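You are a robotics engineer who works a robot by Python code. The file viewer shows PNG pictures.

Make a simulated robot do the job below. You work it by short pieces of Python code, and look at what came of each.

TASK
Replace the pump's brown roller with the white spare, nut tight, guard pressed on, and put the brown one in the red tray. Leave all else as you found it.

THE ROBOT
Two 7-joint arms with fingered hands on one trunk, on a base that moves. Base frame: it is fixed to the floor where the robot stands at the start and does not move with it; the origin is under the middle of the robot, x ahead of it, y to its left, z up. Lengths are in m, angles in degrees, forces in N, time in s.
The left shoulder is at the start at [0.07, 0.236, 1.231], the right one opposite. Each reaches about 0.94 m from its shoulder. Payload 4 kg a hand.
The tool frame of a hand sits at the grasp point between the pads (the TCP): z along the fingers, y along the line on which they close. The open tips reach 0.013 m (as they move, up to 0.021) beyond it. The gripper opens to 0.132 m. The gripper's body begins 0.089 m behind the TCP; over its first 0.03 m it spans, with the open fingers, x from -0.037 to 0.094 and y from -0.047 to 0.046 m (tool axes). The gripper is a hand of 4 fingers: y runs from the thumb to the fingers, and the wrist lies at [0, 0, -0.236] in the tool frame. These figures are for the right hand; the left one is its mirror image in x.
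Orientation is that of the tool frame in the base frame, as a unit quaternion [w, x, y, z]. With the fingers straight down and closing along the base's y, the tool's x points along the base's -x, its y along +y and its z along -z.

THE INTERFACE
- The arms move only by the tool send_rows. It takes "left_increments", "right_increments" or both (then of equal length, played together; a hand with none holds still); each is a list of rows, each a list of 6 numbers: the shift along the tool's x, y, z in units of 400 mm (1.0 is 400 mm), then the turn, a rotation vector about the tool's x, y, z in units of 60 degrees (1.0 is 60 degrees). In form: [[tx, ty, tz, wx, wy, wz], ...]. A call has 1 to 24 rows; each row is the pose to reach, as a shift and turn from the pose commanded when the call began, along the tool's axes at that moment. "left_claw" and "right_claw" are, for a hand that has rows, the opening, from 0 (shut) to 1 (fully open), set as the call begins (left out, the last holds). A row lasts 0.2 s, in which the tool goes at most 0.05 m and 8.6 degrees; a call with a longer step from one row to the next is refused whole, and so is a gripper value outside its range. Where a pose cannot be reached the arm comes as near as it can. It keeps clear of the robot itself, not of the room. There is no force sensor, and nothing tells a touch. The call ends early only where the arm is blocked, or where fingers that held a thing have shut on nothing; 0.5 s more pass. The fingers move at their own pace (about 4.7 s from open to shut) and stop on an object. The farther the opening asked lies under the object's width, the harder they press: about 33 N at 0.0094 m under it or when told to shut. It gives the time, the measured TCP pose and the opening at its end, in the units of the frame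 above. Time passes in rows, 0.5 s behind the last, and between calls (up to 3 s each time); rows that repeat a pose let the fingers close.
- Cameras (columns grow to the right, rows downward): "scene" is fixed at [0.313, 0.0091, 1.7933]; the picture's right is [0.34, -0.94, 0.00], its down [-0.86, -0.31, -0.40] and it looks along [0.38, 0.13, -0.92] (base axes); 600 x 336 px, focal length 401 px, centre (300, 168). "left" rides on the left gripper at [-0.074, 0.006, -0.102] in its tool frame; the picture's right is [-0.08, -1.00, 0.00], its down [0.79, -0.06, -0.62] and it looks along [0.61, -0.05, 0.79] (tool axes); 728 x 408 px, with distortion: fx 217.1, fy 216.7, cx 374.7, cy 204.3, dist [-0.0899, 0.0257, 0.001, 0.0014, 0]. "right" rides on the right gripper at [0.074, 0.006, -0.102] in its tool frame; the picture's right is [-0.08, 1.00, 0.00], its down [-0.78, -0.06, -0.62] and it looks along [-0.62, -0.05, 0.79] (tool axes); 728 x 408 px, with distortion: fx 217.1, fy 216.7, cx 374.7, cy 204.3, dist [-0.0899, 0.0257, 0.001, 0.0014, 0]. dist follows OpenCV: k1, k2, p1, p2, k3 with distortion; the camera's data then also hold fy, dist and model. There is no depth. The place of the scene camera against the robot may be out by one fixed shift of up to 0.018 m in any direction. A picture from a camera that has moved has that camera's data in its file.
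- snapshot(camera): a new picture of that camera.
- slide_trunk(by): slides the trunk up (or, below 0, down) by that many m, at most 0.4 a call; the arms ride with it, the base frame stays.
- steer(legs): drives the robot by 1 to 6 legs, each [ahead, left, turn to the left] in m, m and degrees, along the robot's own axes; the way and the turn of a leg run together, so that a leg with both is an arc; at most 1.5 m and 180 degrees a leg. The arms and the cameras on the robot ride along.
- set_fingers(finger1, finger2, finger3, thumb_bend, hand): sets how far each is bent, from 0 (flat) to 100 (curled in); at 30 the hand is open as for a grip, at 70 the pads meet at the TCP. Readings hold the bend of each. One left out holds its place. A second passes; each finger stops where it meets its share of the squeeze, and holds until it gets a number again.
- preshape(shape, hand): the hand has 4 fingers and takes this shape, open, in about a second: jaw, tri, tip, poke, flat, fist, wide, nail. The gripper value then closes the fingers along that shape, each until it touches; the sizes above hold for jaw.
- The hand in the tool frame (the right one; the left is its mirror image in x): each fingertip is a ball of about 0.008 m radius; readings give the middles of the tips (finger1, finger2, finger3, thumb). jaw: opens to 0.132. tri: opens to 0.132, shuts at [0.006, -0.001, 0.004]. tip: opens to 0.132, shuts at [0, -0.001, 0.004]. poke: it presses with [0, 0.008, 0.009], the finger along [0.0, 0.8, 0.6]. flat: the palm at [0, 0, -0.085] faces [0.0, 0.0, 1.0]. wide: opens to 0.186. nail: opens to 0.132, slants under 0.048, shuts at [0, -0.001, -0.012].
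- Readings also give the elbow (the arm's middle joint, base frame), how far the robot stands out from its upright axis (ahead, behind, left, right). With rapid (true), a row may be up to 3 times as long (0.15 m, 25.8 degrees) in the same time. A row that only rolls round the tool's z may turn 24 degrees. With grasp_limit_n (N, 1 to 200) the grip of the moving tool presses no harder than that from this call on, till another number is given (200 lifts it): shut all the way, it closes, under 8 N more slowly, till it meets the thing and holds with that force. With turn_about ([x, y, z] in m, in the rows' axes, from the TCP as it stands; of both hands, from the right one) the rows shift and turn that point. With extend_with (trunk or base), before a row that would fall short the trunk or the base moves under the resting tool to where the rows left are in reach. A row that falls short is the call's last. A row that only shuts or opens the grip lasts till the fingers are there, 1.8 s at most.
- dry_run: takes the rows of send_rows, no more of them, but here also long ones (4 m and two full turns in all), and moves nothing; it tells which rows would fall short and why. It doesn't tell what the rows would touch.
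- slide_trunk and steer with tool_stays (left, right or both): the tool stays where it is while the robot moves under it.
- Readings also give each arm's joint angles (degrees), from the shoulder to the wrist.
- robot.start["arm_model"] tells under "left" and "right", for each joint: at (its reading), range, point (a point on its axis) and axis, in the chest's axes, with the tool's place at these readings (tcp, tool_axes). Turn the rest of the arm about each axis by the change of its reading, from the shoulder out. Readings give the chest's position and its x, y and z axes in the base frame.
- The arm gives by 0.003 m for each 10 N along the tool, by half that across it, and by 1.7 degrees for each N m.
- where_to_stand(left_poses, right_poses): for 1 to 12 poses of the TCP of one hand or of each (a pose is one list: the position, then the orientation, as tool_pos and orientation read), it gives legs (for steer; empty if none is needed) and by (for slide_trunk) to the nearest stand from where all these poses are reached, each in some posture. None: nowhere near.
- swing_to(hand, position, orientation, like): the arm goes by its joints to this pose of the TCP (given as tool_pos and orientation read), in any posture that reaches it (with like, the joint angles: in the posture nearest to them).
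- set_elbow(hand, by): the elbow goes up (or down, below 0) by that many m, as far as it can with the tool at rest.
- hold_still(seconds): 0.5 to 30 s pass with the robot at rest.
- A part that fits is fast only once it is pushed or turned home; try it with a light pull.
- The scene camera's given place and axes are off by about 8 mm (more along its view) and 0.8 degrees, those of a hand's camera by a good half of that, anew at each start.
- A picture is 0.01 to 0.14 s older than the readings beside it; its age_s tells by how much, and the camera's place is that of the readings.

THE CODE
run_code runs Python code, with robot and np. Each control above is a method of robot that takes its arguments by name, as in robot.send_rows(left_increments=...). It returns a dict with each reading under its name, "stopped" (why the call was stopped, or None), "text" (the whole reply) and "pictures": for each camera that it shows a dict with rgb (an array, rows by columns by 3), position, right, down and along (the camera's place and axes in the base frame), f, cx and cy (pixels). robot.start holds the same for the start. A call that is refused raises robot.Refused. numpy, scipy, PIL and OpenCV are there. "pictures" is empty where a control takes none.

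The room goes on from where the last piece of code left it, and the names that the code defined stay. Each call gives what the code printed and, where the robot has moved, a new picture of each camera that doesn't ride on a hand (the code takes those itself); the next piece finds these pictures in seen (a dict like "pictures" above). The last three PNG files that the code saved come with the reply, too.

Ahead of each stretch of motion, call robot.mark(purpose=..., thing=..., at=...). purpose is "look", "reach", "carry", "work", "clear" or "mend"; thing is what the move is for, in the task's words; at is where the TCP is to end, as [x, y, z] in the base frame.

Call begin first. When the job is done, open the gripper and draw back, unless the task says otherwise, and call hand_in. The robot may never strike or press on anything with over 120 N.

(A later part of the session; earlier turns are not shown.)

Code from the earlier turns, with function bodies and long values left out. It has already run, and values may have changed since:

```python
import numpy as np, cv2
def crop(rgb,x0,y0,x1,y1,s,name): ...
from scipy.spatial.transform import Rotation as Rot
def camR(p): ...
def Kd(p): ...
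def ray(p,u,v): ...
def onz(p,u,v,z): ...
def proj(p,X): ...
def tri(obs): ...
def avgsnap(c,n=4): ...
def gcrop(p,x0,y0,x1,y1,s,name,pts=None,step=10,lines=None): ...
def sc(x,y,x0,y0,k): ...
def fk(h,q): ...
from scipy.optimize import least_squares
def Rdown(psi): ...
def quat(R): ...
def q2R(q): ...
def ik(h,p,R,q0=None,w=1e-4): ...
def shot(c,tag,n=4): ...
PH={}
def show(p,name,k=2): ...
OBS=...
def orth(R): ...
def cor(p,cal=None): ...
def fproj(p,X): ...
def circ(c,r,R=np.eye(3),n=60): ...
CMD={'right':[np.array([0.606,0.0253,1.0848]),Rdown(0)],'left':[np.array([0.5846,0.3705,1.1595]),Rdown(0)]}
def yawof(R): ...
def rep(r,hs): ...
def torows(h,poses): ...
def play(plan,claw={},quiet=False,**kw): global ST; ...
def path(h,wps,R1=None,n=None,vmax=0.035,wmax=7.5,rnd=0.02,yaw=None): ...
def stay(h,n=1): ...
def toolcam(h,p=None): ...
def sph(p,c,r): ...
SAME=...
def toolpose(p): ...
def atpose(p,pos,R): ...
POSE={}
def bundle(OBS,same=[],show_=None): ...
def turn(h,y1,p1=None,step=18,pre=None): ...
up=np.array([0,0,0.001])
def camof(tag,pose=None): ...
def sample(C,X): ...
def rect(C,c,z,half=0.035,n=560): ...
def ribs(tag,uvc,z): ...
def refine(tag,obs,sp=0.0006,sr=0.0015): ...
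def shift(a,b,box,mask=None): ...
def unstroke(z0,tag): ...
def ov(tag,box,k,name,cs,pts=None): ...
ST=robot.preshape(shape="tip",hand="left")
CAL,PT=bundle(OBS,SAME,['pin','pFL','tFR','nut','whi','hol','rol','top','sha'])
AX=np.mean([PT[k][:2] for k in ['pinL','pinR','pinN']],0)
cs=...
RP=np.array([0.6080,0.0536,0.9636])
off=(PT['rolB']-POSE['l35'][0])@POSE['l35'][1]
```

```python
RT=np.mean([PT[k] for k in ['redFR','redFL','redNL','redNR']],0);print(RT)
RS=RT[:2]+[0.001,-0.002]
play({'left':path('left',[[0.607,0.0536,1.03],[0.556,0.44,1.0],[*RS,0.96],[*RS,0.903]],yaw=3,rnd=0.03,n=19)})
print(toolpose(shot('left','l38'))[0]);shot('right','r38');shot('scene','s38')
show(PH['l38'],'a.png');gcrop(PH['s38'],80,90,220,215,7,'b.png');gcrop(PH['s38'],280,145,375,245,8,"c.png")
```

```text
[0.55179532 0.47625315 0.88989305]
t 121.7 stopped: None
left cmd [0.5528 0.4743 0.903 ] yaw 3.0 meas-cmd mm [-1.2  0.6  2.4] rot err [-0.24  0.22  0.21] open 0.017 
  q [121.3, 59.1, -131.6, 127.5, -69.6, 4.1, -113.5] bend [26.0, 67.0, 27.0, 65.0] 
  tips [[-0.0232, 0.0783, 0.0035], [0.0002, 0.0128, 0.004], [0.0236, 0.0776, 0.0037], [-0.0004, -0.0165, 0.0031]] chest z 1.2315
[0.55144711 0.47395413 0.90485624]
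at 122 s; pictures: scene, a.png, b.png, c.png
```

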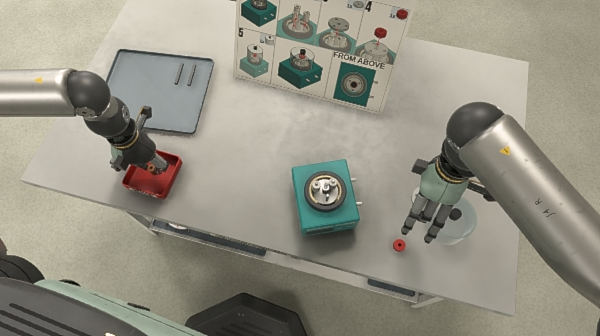

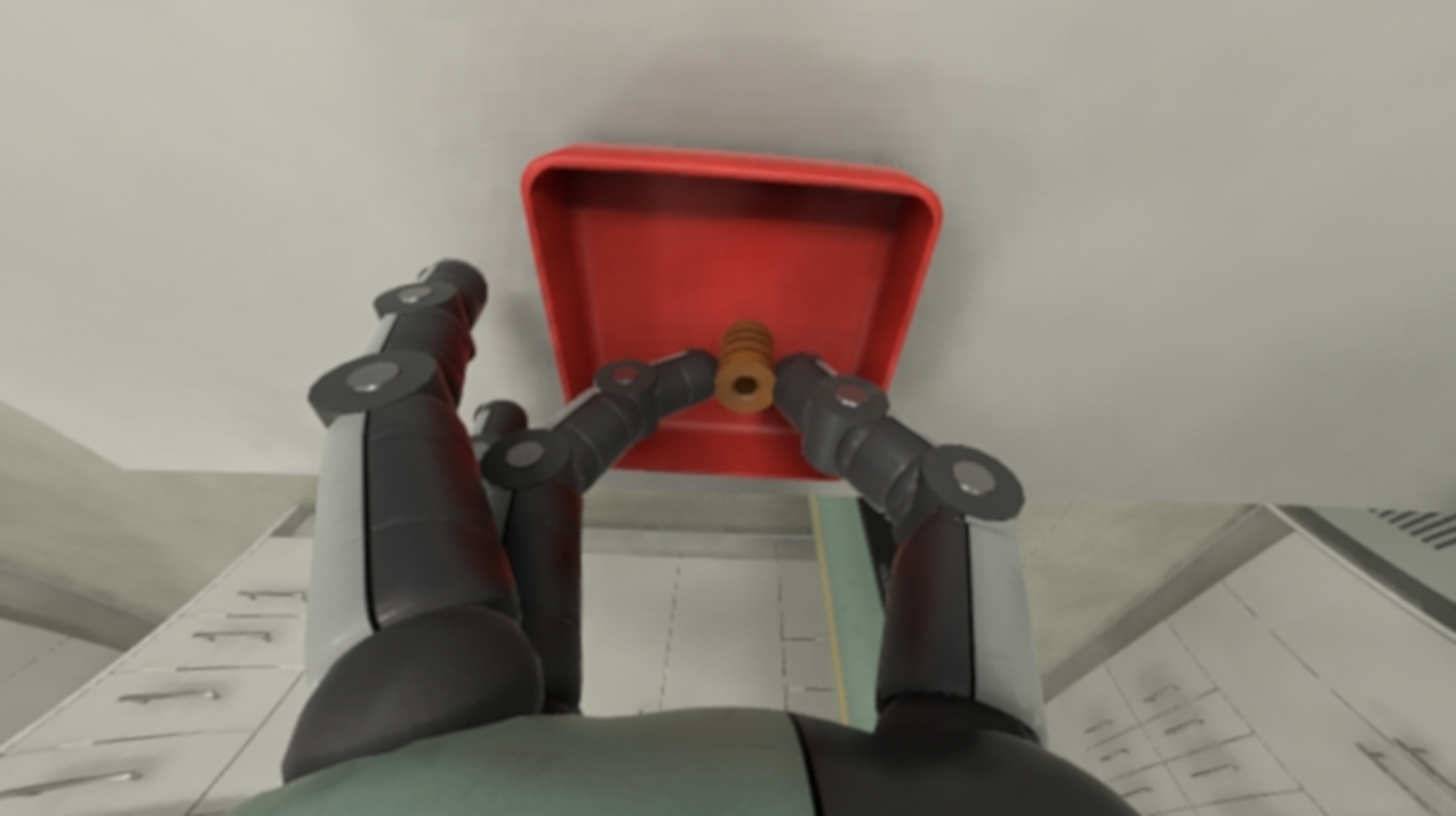

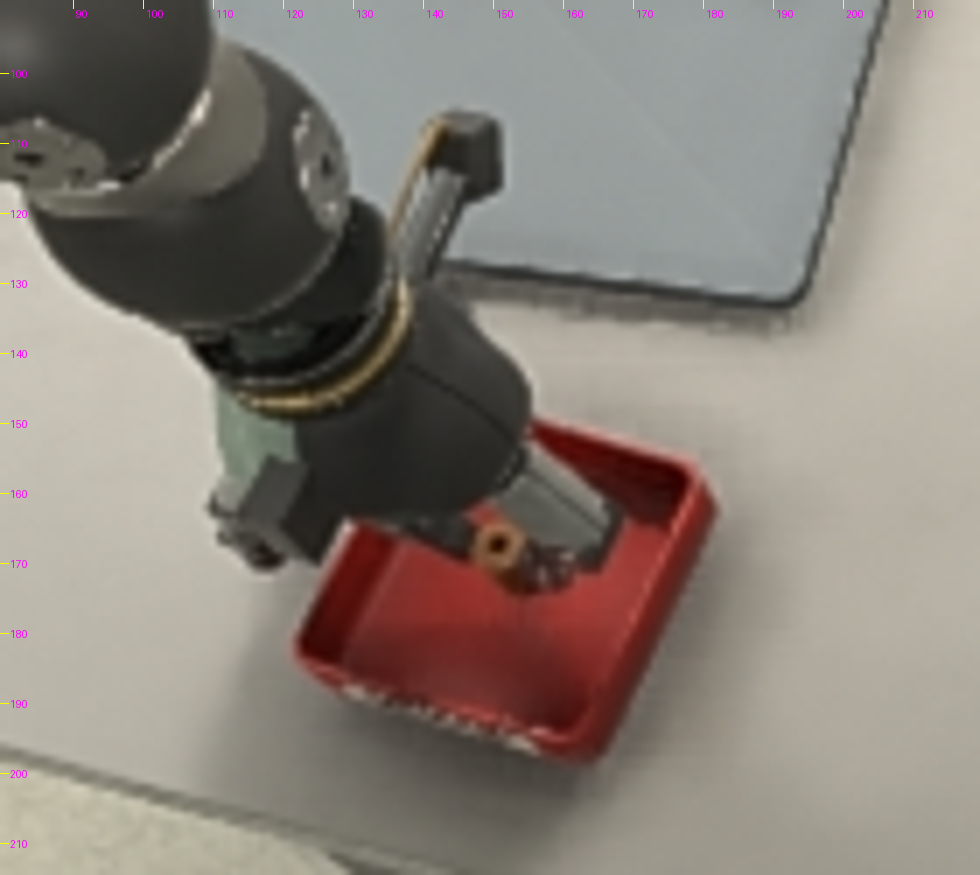

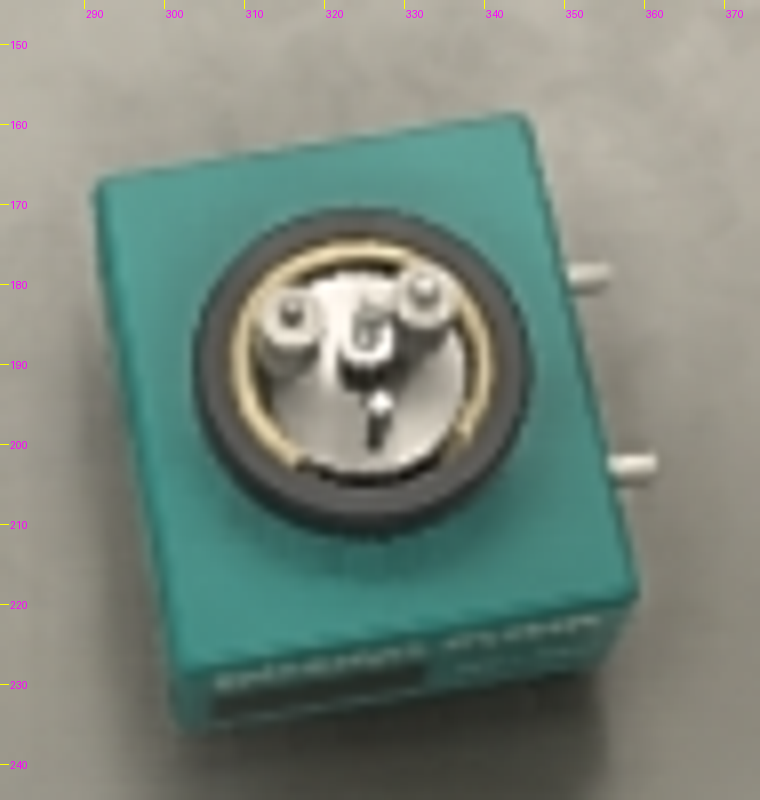

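```python
play({'left':path('left',[[*RS,0.8858]],n=4)})
print(toolpose(shot('left','l39'))[0])
robot.mark(purpose="clear",thing="brown roller",at=[*RS,0.888])
play({'left':stay('left',1)},claw={'left':0.032})
print(toolpose(shot('left','l40'))[0])
gcrop(PH['l39'],300,110,460,240,6,'a.png');gcrop(PH['l40'],300,110,460,240,6,'b.png')
C=camof('s0');print(onz(C,*OBS['white']['s0'],0.8895),onz(camof('l1'),151,-0.5,0.8895))
gcrop(PH['r30'],350,325,400,360,16,'c.png')
print(tri([(C,*OBS['white']['s0']),(camof('r30'),372.6,349.3)]))
```

```text
t 123.0 stopped: None
left cmd [0.5528 0.4743 0.8858] yaw 3.0 meas-cmd mm [-2.6  0.   1. ] rot err [-0.12  0.23  0.21] open 0.017 
  q [115.7, 59.9, -128.4, 126.5, -69.9, 1.1, -114.4] bend [26.0, 67.0, 27.0, 65.0] 
  tips [[-0.0232, 0.0783, 0.0035], [0.0002, 0.0128, 0.004], [0.0236, 0.0776, 0.0037], [-0.0004, -0.0165, 0.0031]] chest z 1.2317
[0.55039719 0.47447392 0.88682251]
t 124.7 stopped: None
left cmd [0.5528 0.4743 0.8858] yaw 3.0 meas-cmd mm [-1.1  0.1  0.6] rot err [-0.01  0.23  0.09] open 0.0326 
  q [115.6, 59.8, -128.4, 126.5, -69.8, 1.1, -114.3] bend [0.0, 60.0, 2.0, 60.0] 
  tips [[-0.0229, 0.1035, -0.0119], [-0.0001, 0.0245, 0.0048], [0.0231, 0.1007, -0.0102], [0.0002, -0.0261, 0.0031]] chest z 1.2317
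[0.55178639 0.47465589 0.88620411]
[0.68576857 0.66702921 0.8895    ] [0.68110087 0.66707497 0.8895    ]
(array([0.68533499, 0.66583627, 0.89123693]), [0.0003, 0.0003])
at 125 s; pictures: scene, a.png, b.png, c.png
```

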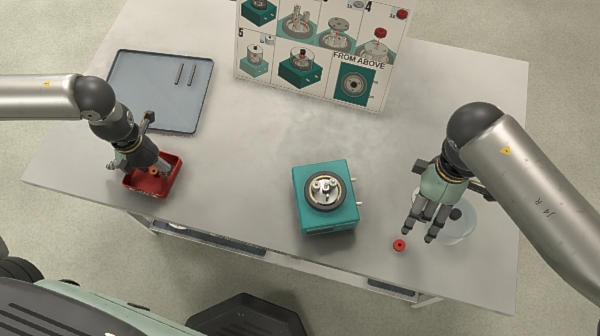

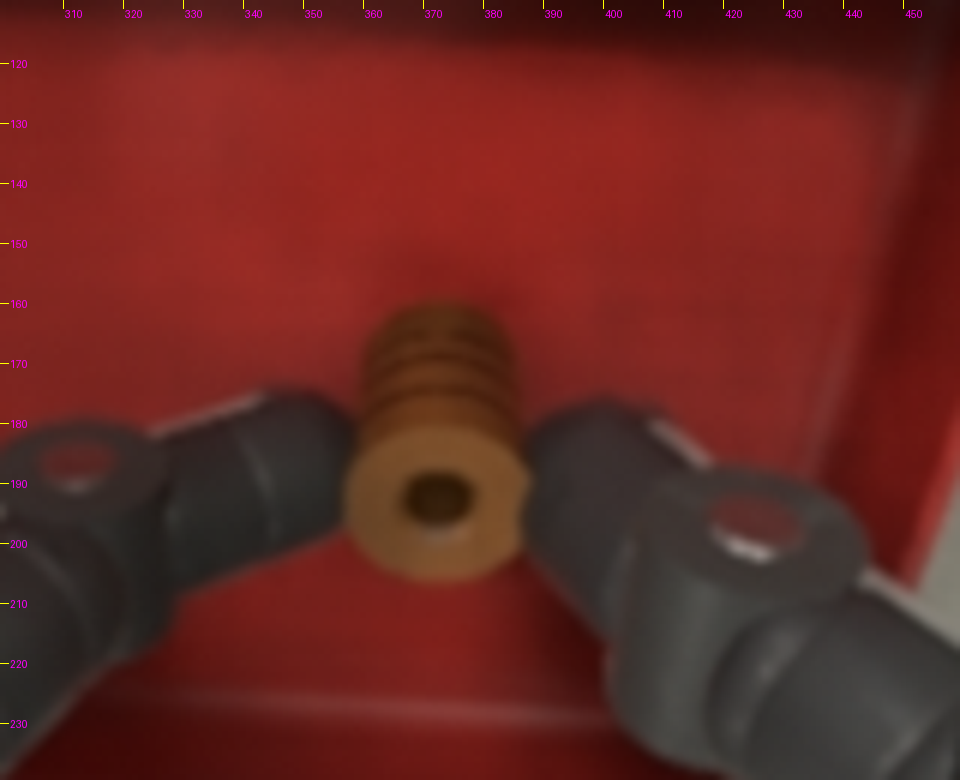

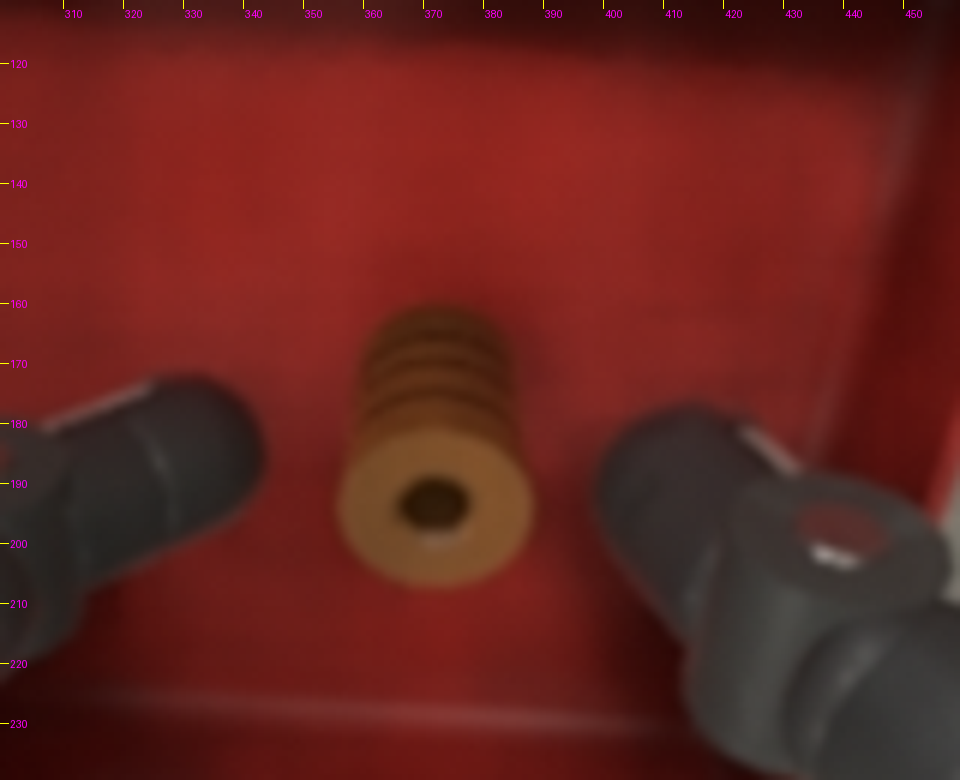

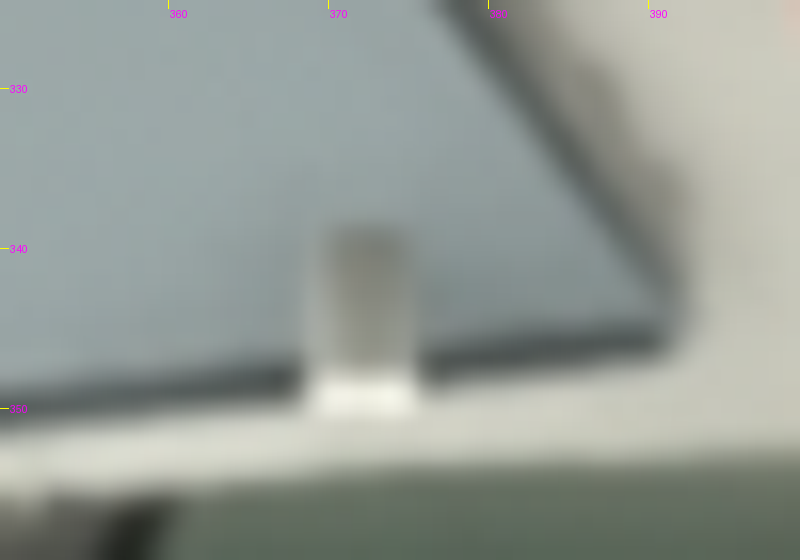

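```python
WS=np.array([0.6855,0.6668])
robot.mark(purpose="reach",thing="white spare roller",at=[*WS,0.888])
play({'left':path('left',[[*RS,0.95],[WS[0]+0.001,WS[1],0.96],[WS[0]+0.001,WS[1],0.915]],yaw=29.5,rnd=0.03,n=14)})
print(toolpose(shot('left','l41'))[0]);shot('scene','s41')
ov('l41',(300,110,460,240),8,'a.png',[circ([*WS,z],0.009) for z in [0.8895,0.8635]]);show(PH['l41'],'b.png')
```

```text
t 128.0 stopped: None
left cmd [0.6865 0.6668 0.915 ] yaw 29.5 meas-cmd mm [-2.7  0.   1.2] rot err [-0.06  0.22  0.27] open 0.0326 
  q [115.0, 58.6, -130.7, 80.4, -73.3, 15.8, -130.8] bend [1.0, 60.0, 1.0, 60.0] 
  tips [[-0.0239, 0.1019, -0.0118], [-0.0001, 0.0245, 0.0048], [0.0231, 0.1023, -0.0115], [0.0002, -0.0261, 0.0031]] chest z 1.2314
[0.68357316 0.66666853 0.91522024]
at 128 s; pictures: scene, a.png, b.png
```

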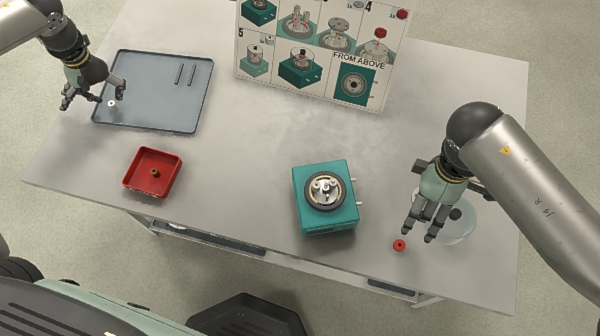

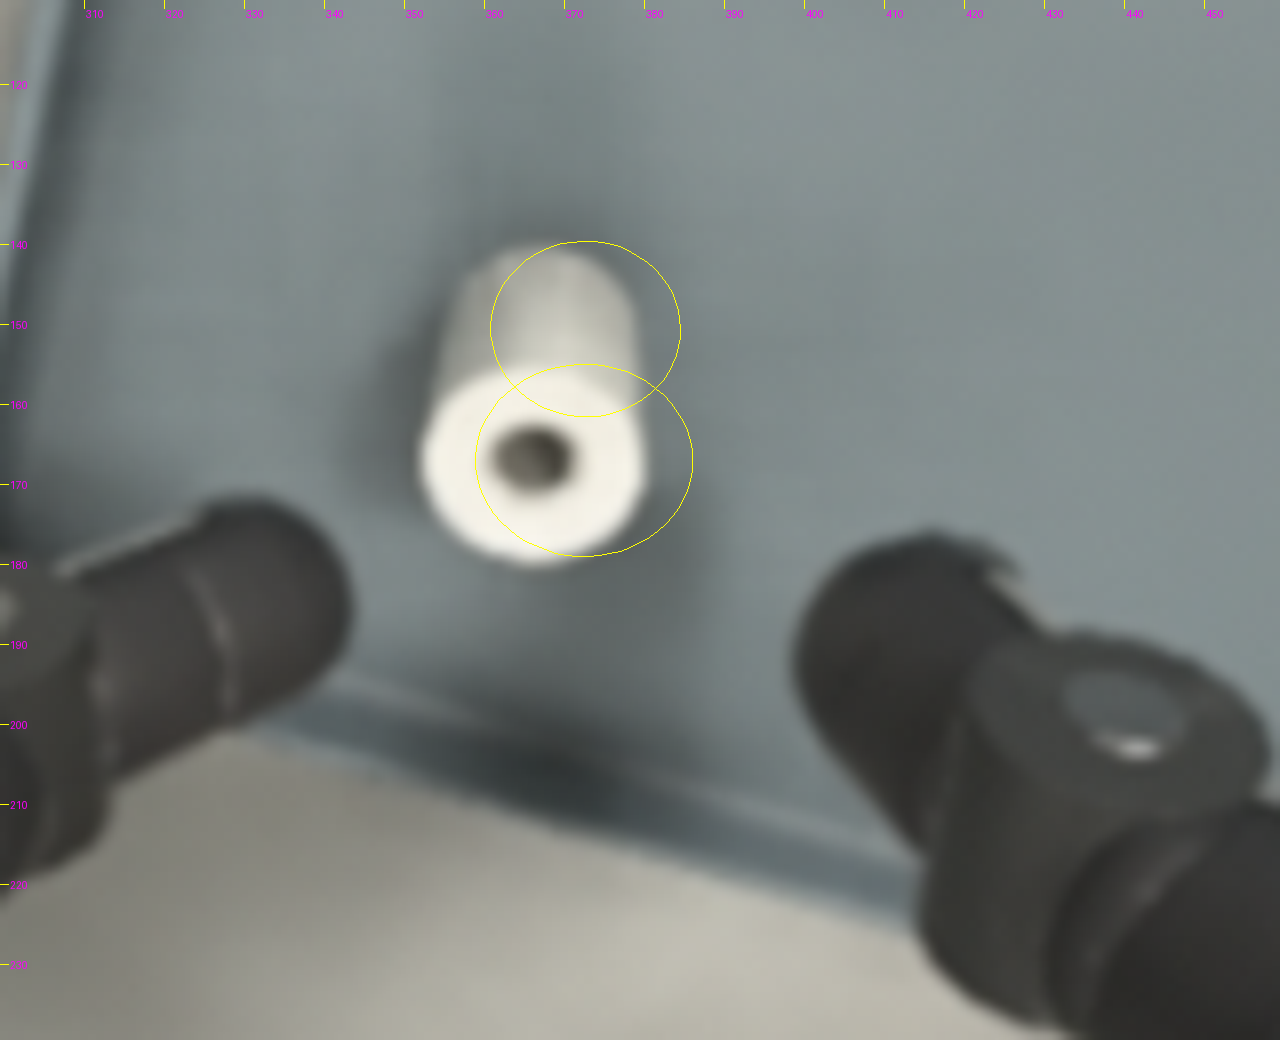

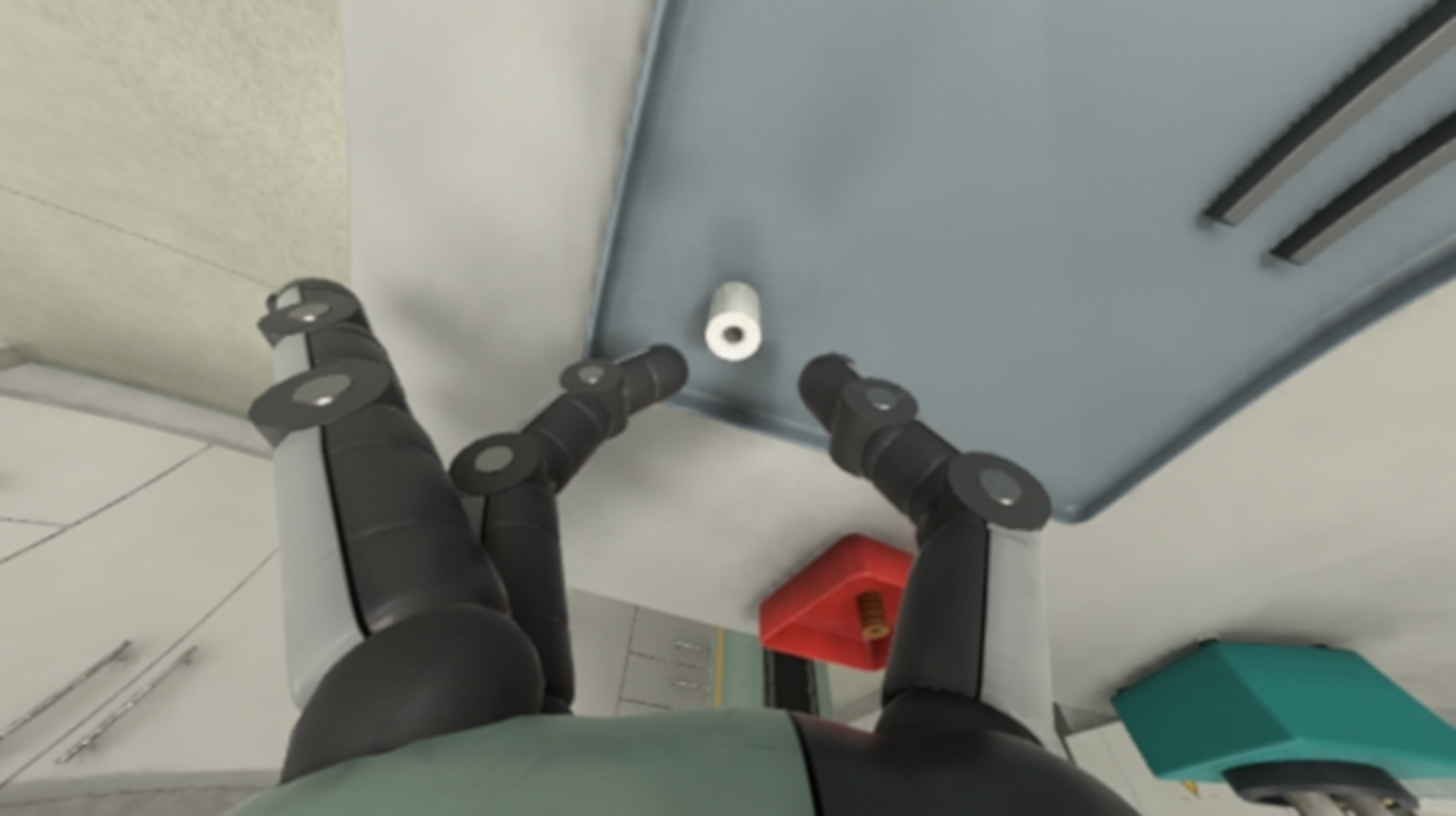

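```python
W=onz(camof('l41'),366.1,167.2,0.889);print(W)
d=W[:2]-toolpose(PH['l41'])[0][:2];tgt=np.r_[CMD['left'][0][:2]+d,0.8868];print(d,tgt)
play({'left':path('left',[np.r_[tgt[:2],0.905],tgt],n=6,rnd=0.004)},claw={'left':0.028})
print(toolpose(shot('left','l42'))[0])
ov('l42',(320,140,430,230),10,'a.png',[circ([*W[:2],z],0.009) for z in [0.889,0.863]])
```

```text
[0.68306398 0.67030431 0.889     ]
[-0.00050919  0.00363578] [0.68599081 0.67043578 0.8868    ]
t 129.6 stopped: None
left cmd [0.686  0.6704 0.8868] yaw 29.5 meas-cmd mm [-2.   0.3  1.4] rot err [-0.17  0.19  0.27] open 0.0278 
  q [111.4, 58.5, -130.8, 79.1, -70.0, 15.1, -131.0] bend [2.0, 62.0, 2.0, 62.0] 
  tips [[-0.0239, 0.1019, -0.0118], [-0.0007, 0.0213, 0.0046], [0.0232, 0.1013, -0.0116], [-0.0002, -0.0226, 0.0039]] chest z 1.2323
[0.6837413  0.6701501  0.88728757]
at 130 s; pictures: scene, a.png
```

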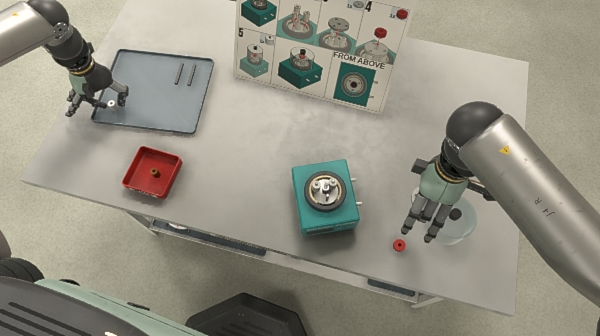

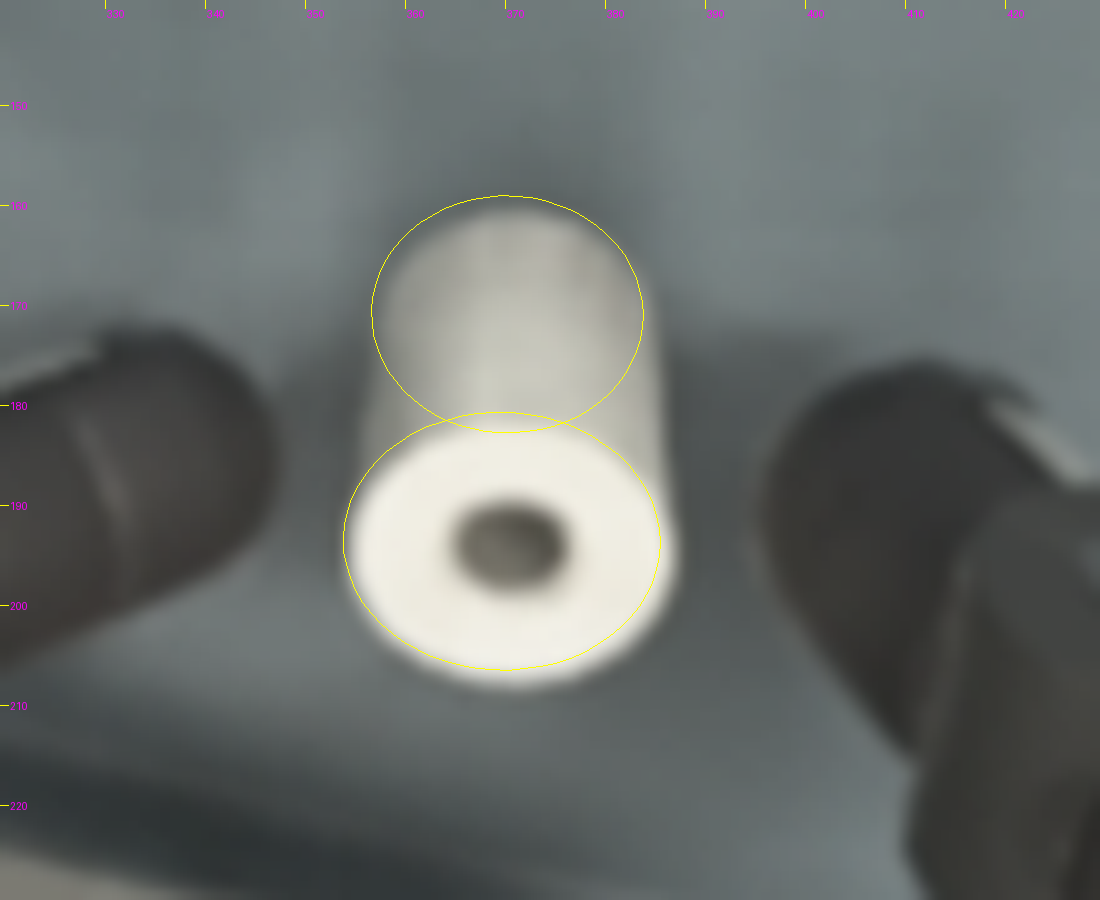

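```python
play({'left':stay('left',1)},claw={'left':0.0125})
shot('left','l43')
assert 0.014<ST['left_opening']<0.02
robot.mark(purpose="carry",thing="white spare roller",at=[0.6071,0.0536,0.965])
p0=CMD['left'][0]
play({'left':path('left',[[p0[0],p0[1],0.95],[0.6088,0.16,1.035],[0.6088,0.0536,1.035],[0.6088,0.0536,1.003]],rnd=0.03,n=24)})
print(toolpose(shot('left','l44'))[0]);shot('right','r44')
gcrop(PH['l43'],320,140,430,230,7,'a.png');gcrop(PH['l44'],300,90,460,230,8,'b.png');gcrop(PH['r44'],370,250,460,340,10,'c.png')
```

```text
t 131.3 stopped: None
left cmd [0.686  0.6704 0.8868] yaw 29.5 meas-cmd mm [-1.9  0.2  1.6] rot err [-0.17  0.19  0.27] open 0.0161 
  q [111.4, 58.5, -130.8, 79.1, -70.0, 15.1, -131.0] bend [16.0, 66.0, 14.0, 65.0] 
  tips [[-0.0236, 0.0884, -0.0022], [0.0, 0.0147, 0.0044], [0.0233, 0.0905, -0.0018], [-0.0002, -0.0161, 0.0027]] chest z 1.2323
t 137.0 stopped: None
left cmd [0.6088 0.0536 1.003 ] yaw 29.5 meas-cmd mm [-1.4 -0.2  1.2] rot err [-0.03  0.11  0.27] open 0.0161 
  q [119.1, -7.8, -109.2, 87.6, -67.5, 29.7, -53.9] bend [25.0, 67.0, 26.0, 65.0] 
  tips [[-0.0227, 0.0798, 0.0031], [0.0, 0.0147, 0.0044], [0.0238, 0.0782, 0.0021], [-0.0002, -0.0161, 0.0027]] chest z 1.2299
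[0.60717493 0.05374883 1.00383593]
at 137 s; pictures: scene, a.png, b.png, c.png
```

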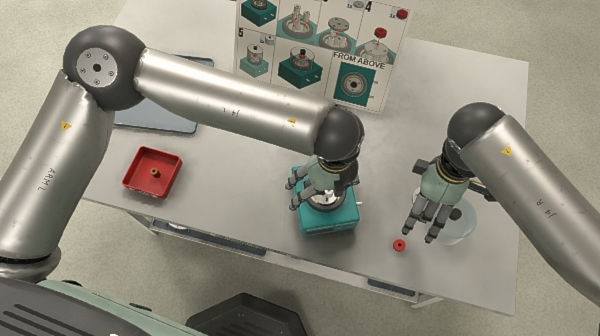

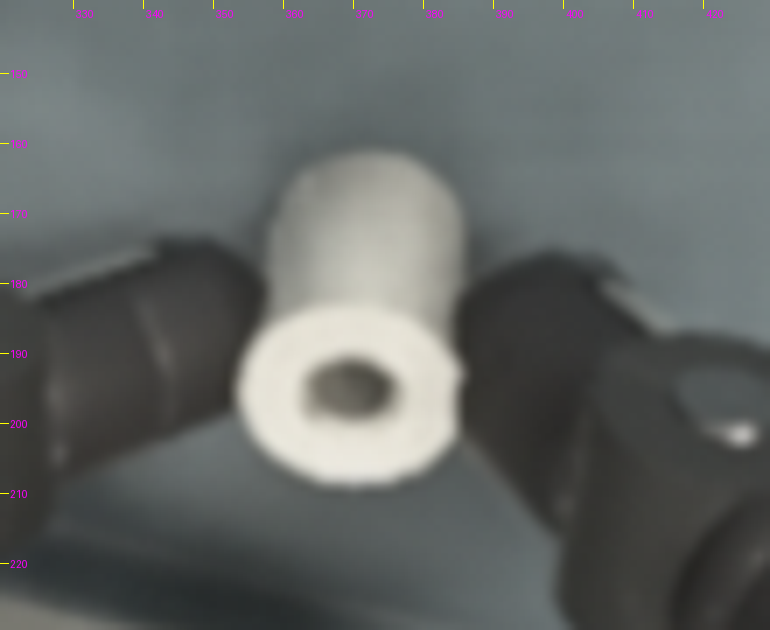

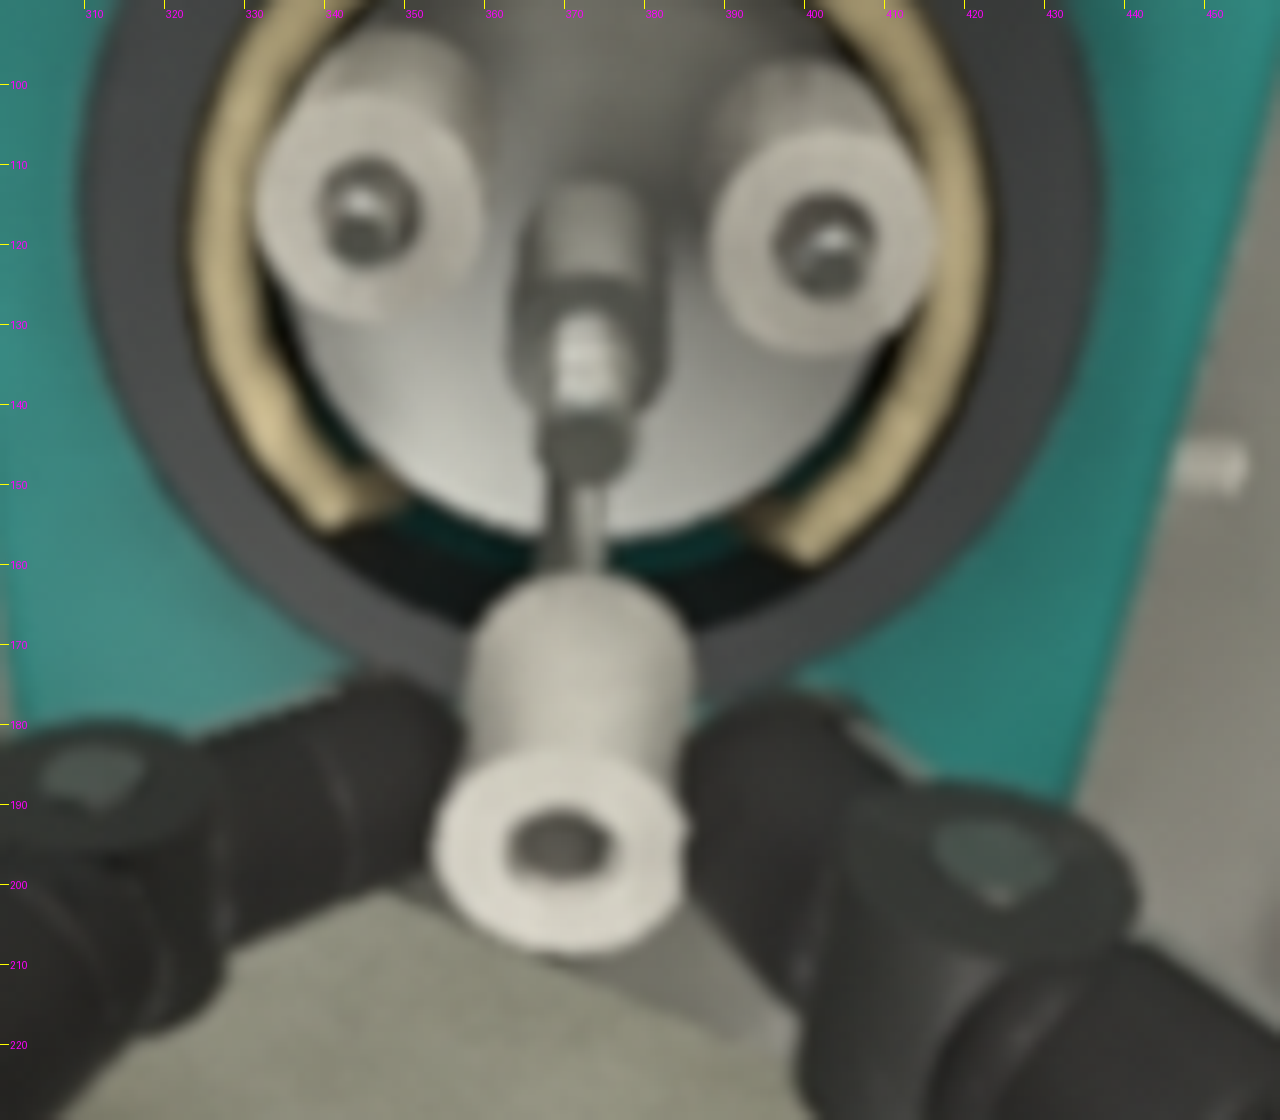

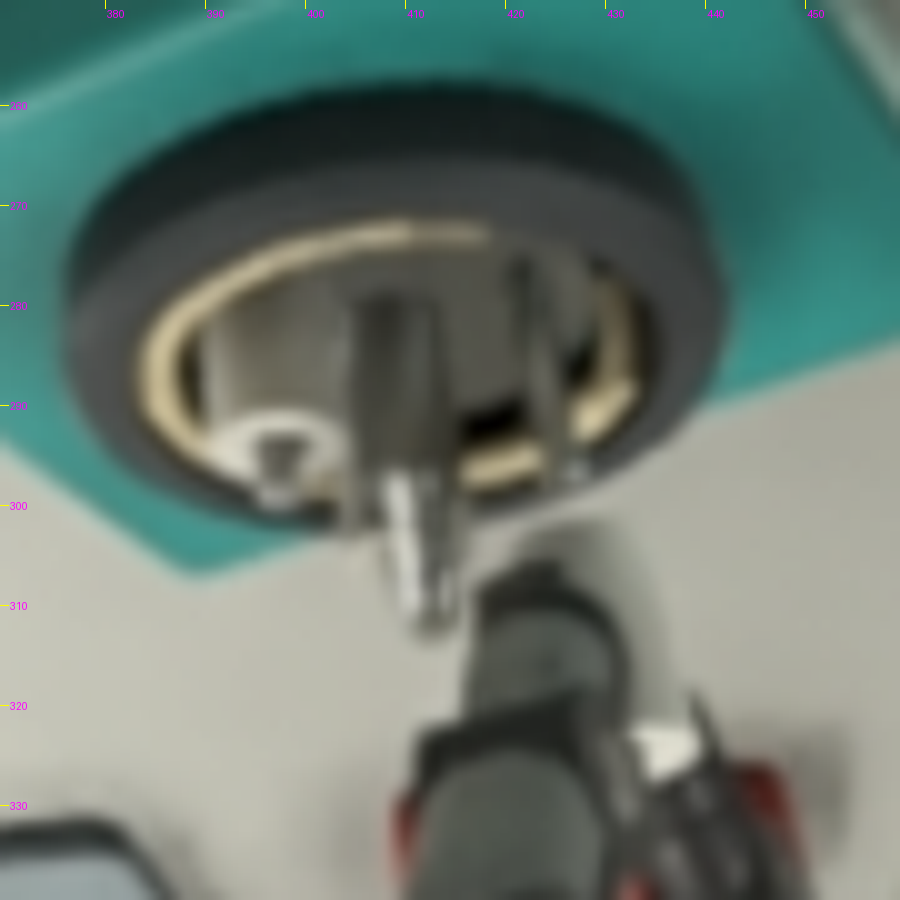

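```python
PT['rolL']=onz(camof('l34'),346.2,115.2,0.9661);print(PT['rolL'])
refine('l44',[('shaft',(372.3,145.6)),('rolL',(345.5,115.4)),('rolR',(402.4,119.7))])
refine('l37',[('shaft',(374.5,141.7)),('rolL',(347.8,111.6)),('rolR',(404.4,116))])
pos,R=POSE['l44'];tc=cor(toolcam('left',PH['l44']))
for zt in [-0.001,-0.002,-0.003]:
    top=onz(tc,369.8,196.6,zt)
    def f(x):
        uv=fproj(tc,circ([x[0],x[1],zt+0.026],0.009,n=200));return [uv[:,1].min()-160.8,(uv[:,0].min()+uv[:,0].max())/2-372.0]
    b=least_squares(f,[0,0],x_scale=0.001).x;bot=np.r_[b,zt+0.026]
    print(zt,(top*1000).round(1),(bot*1000).round(1),'world bot-pin',((pos+R@bot-PT['topN'])*1000).round(1),'top-pin',((pos+R@top-PT['topN'])*1000).round(1))
    if zt==-0.002:RTOP,RBOT=top,bot
cs=[circ(pos+R@RTOP,0.009),circ(pos+R@RBOT,0.009),circ(PT['topN'],0.003),circ([*PT['topN'][:2],0.94],0.003),circ(PT['shaft'],0.004),circ(PT['rolR'],0.009)]
ov('l44',(330,100,430,220),9,'a.png',cs);ov('r44',(385,270,450,335),15,'b.png',cs)
```

```text
[0.62532153 0.08466178 0.9661    ]
l44 pose [0.6074 0.0534 1.0039] d [ 0.2 -0.4  0.  -0.1 -0.1 -0.1] res [-0.   0.2  0.2 -0.1  0.  -0.1]
l37 pose [0.605  0.0536 1.0054] d [ 0.1 -0.4  0.1 -0.   0.   0.1] res [ 0.1  0.  -0.   0.2  0.  -0.1]
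-0.001 [ 2.7  0.3 -1. ] [ 1.9 -0.8 25. ] world bot-pin [-1.  -1.9  5.7] top-pin [-2.1 -1.3 31.7]
-0.002 [ 2.   0.3 -2. ] [ 1.4 -0.8 24. ] world bot-pin [-0.6 -1.6  6.7] top-pin [-1.5 -0.9 32.7]
-0.003 [ 1.3  0.3 -3. ] [ 0.9 -0.7 23. ] world bot-pin [-0.2 -1.3  7.7] top-pin [-0.9 -0.6 33.7]
at 137 s; pictures: a.png, b.png
```

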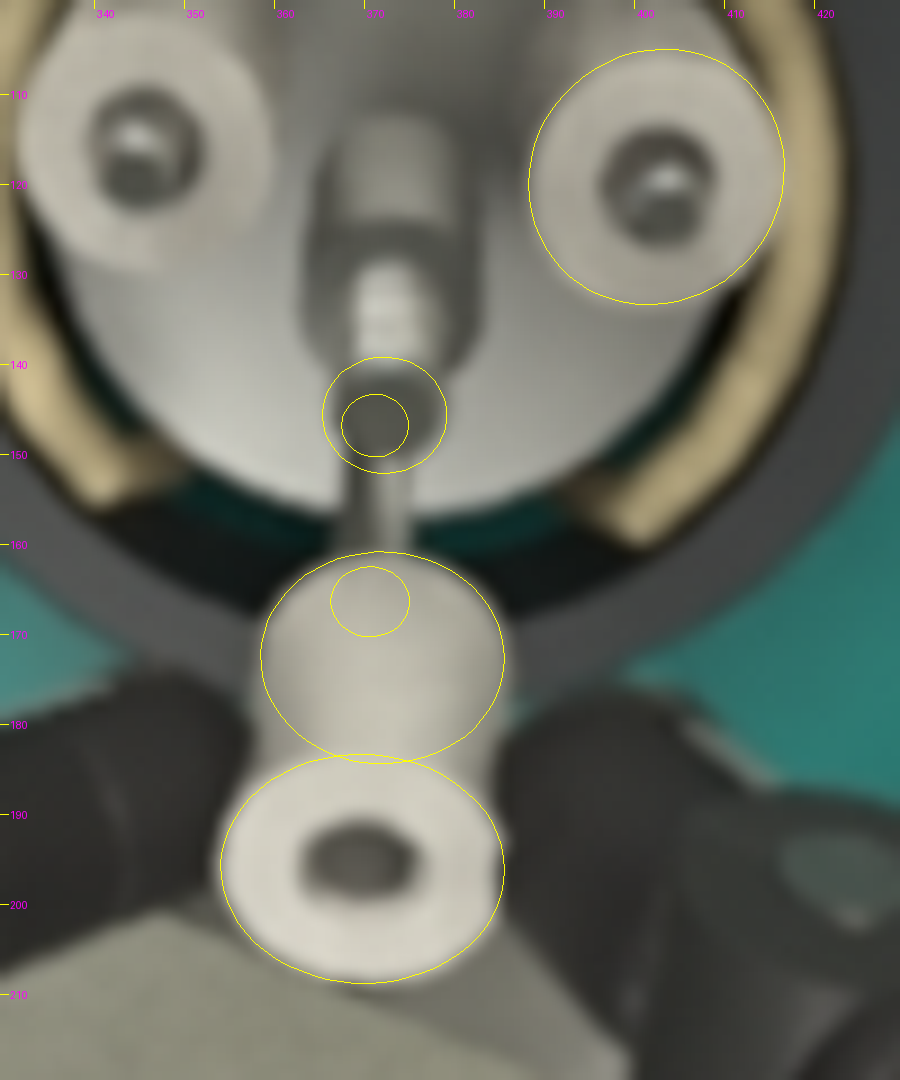

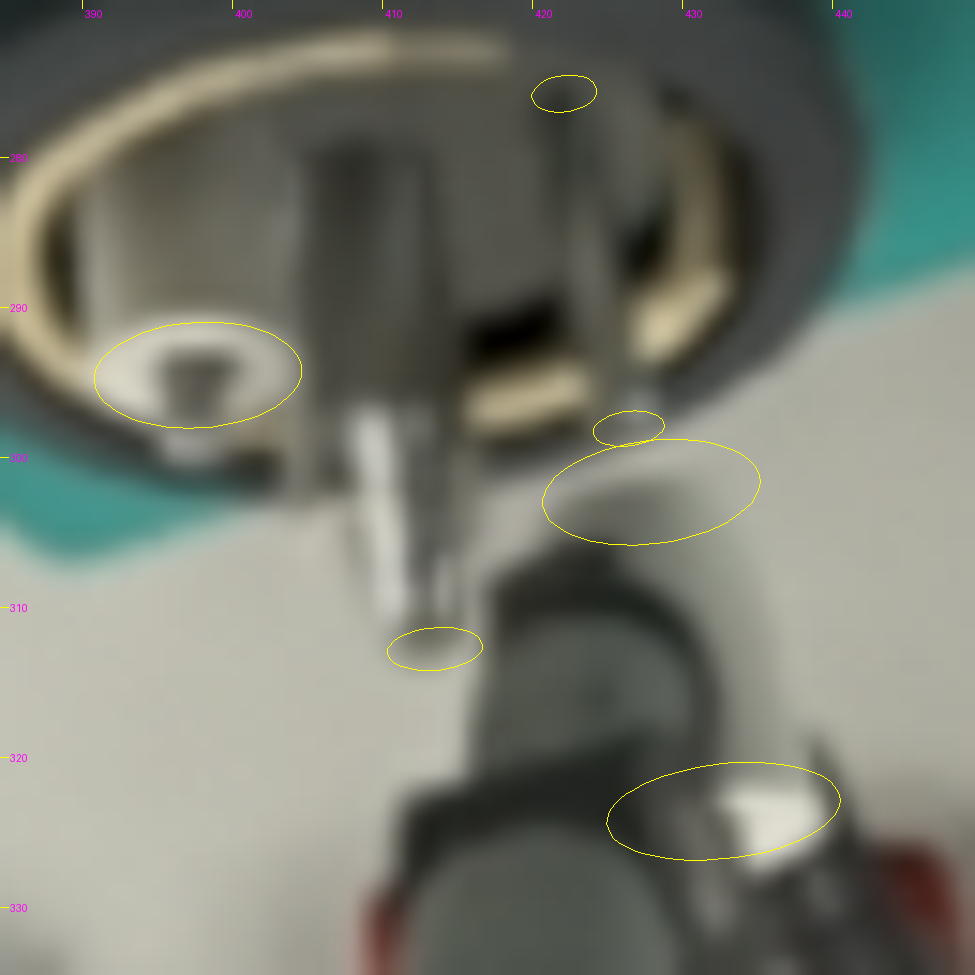

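```python
RTOP=np.array([0.0009,0.0003,-0.0036]);RBOT=np.array([0.0006,-0.0007,0.0224])
R0=CMD['left'][1];ax=R0@(RBOT-RTOP);ax/=np.linalg.norm(ax);rv=np.cross(ax,[0,0,-1.]);print(np.degrees(rv))
R1=Rot.from_rotvec(rv*0.85).as_matrix()@R0
bot=pos+R@RBOT;goal=np.r_[0.6071,0.0536,0.9755]
p1=CMD['left'][0]+(goal-bot)+R0@RBOT-R1@RBOT;print(bot,p1)
play({'left':path('left',[p1],R1=R1,n=3)})
print(toolpose(shot('left','l45'))[0]);shot('right','r45')
gcrop(PH['l45'],320,95,430,215,9,'a.png');gcrop(PH['r45'],385,270,450,335,15,'b.png')
```

```text
[1.59116272 1.65920533 0.        ]
[0.60711821 0.0524758  0.98145927] [0.60933327 0.05419534 0.99704469]
t 138.0 stopped: None
left cmd [0.6093 0.0542 0.997 ] yaw 29.5 meas-cmd mm [-1.7  0.1  3.1] rot err [0.1  0.27 0.19] open 0.0162 
  q [118.8, -9.5, -110.4, 85.1, -68.4, 31.9, -55.3] bend [26.0, 67.0, 26.0, 65.0] 
  tips [[-0.0223, 0.0784, 0.0031], [0.0, 0.0147, 0.0044], [0.0238, 0.0782, 0.0021], [-0.0002, -0.0161, 0.0027]] chest z 1.2299
[0.60765596 0.0534868  0.99931356]
at 138 s; pictures: scene, a.png, b.png
```

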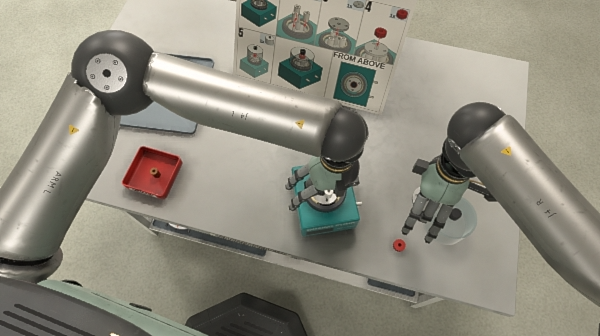

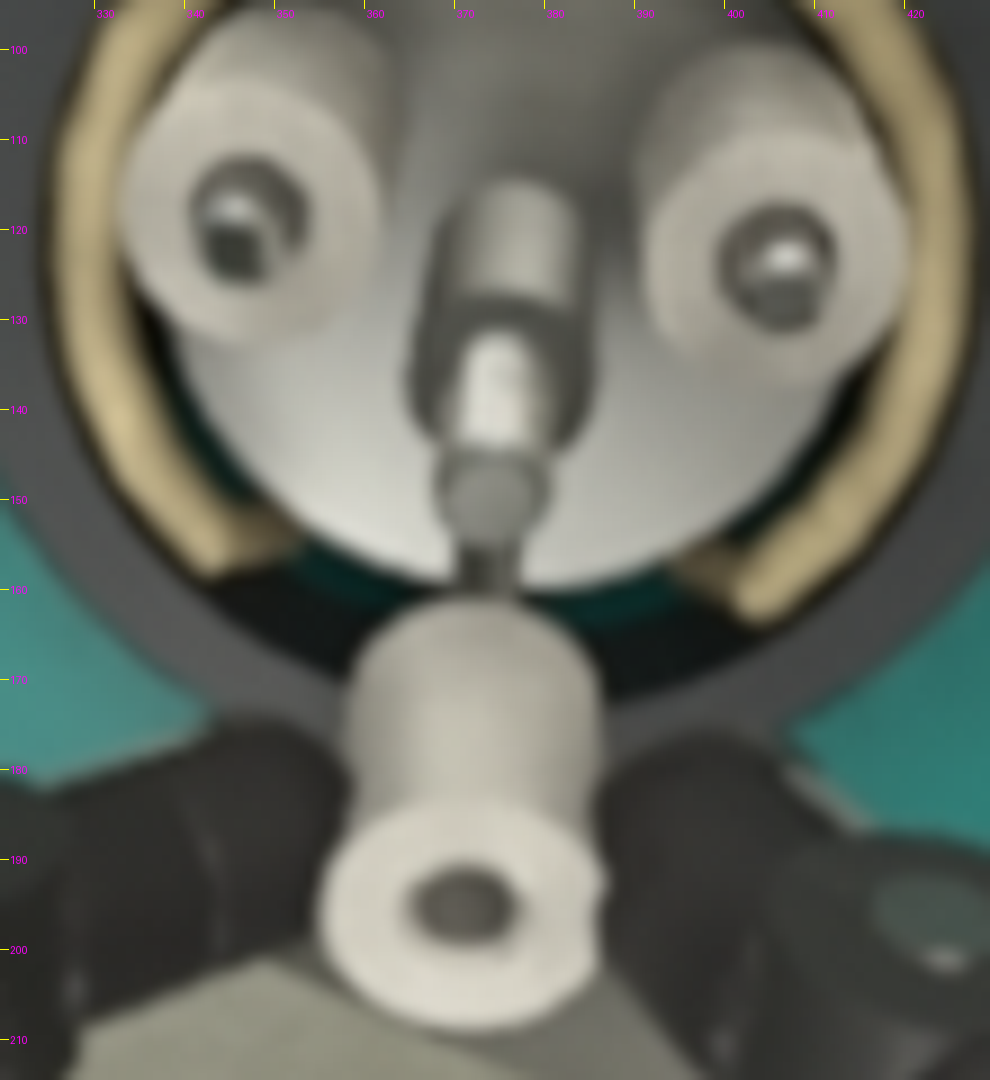

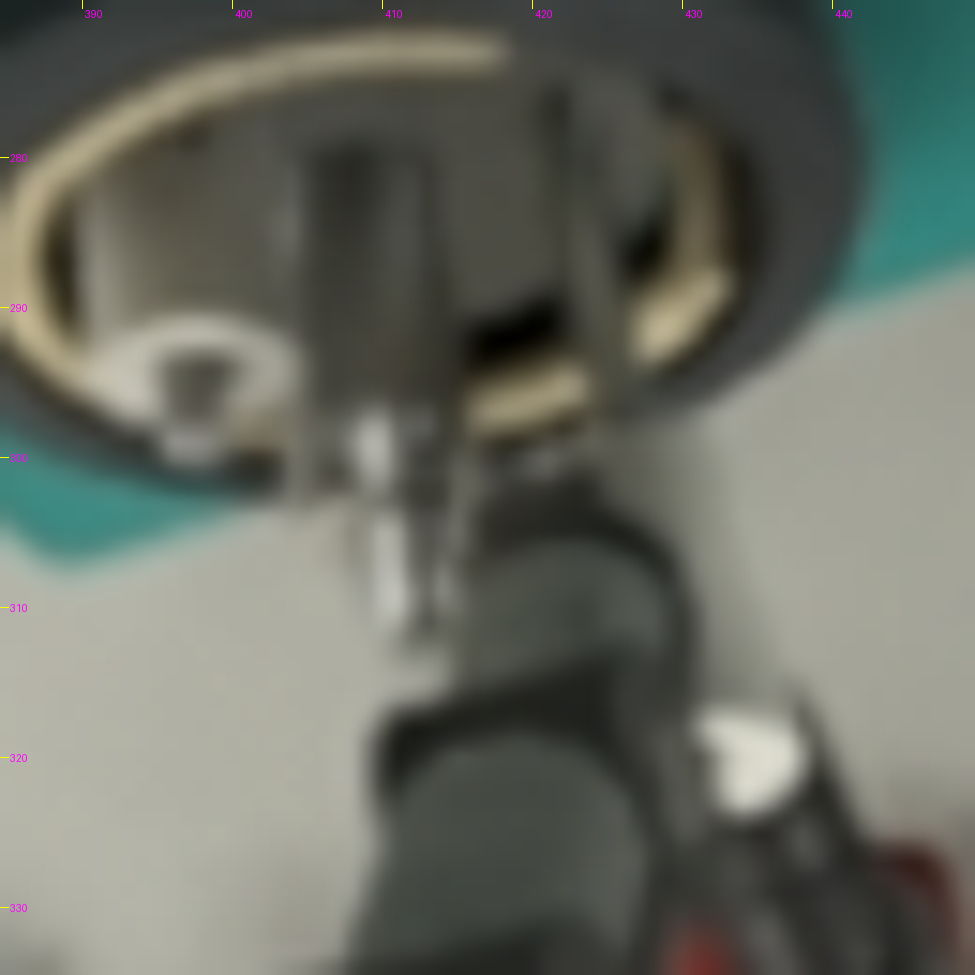

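```python
refine('l45',[('shaft',(374.3,150.1)),('rolL',(347.4,118.4)),('rolR',(405.7,123.2))])
pos,R=POSE['l45'];tc=cor(toolcam('left',PH['l45']))
zt=-0.0036;RTOP=onz(tc,370.8,196.6,zt)
def f(x):
    uv=fproj(tc,circ([x[0],x[1],zt+0.026],0.009,n=200));return [uv[:,1].min()-160.8,(uv[:,0].min()+uv[:,0].max())/2-372.3]
RBOT=np.r_[least_squares(f,[0,0],x_scale=0.001).x,zt+0.026]
print(RTOP,RBOT,'bot-pin',((pos+R@RBOT-PT['topN'])*1000).round(1),'top-pin',((pos+R@RTOP-PT['topN'])*1000).round(1))
```

```text
l45 pose [0.6077 0.0542 0.9993] d [ 0.1  0.7 -0.  -0.1 -0.2 -0.1] res [-0.5  0.1  0.2 -0.3  0.2  0. ]
[ 0.00077895 -0.0002067  -0.0036    ] [ 0.00058086 -0.00090365  0.0224    ] bot-pin [0.  0.1 3.7] top-pin [ 0.2 -0.1 29.7]
at 138 s; pictures: none, as the robot has not moved
```

```python
pI=CMD['left'][0].copy()
play({'left':path('left',[pI-13*up],n=5)})
print(toolpose(shot('left','l46'))[0]);shot('right','r46')
gcrop(PH['l46'],320,95,430,215,8,'a.png');gcrop(PH['r46'],385,270,450,335,12,'b.png')
```

```text
t 139.4 stopped: None
left cmd [0.6093 0.0542 0.984 ] yaw 29.5 meas-cmd mm [-0.5  1.2  1.4] rot err [0.1  0.27 0.19] open 0.0162 
  q [117.4, -9.6, -111.1, 85.2, -67.6, 30.4, -55.1] bend [26.0, 67.0, 26.0, 65.0] 
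  tips [[-0.0223, 0.0784, 0.0031], [0.0, 0.0147, 0.0044], [0.0238, 0.0782, 0.0021], [-0.0002, -0.0161, 0.0027]] chest z 1.2299
[0.60885707 0.05515893 0.98440422]
at 139 s; pictures: scene, a.png, b.png
```

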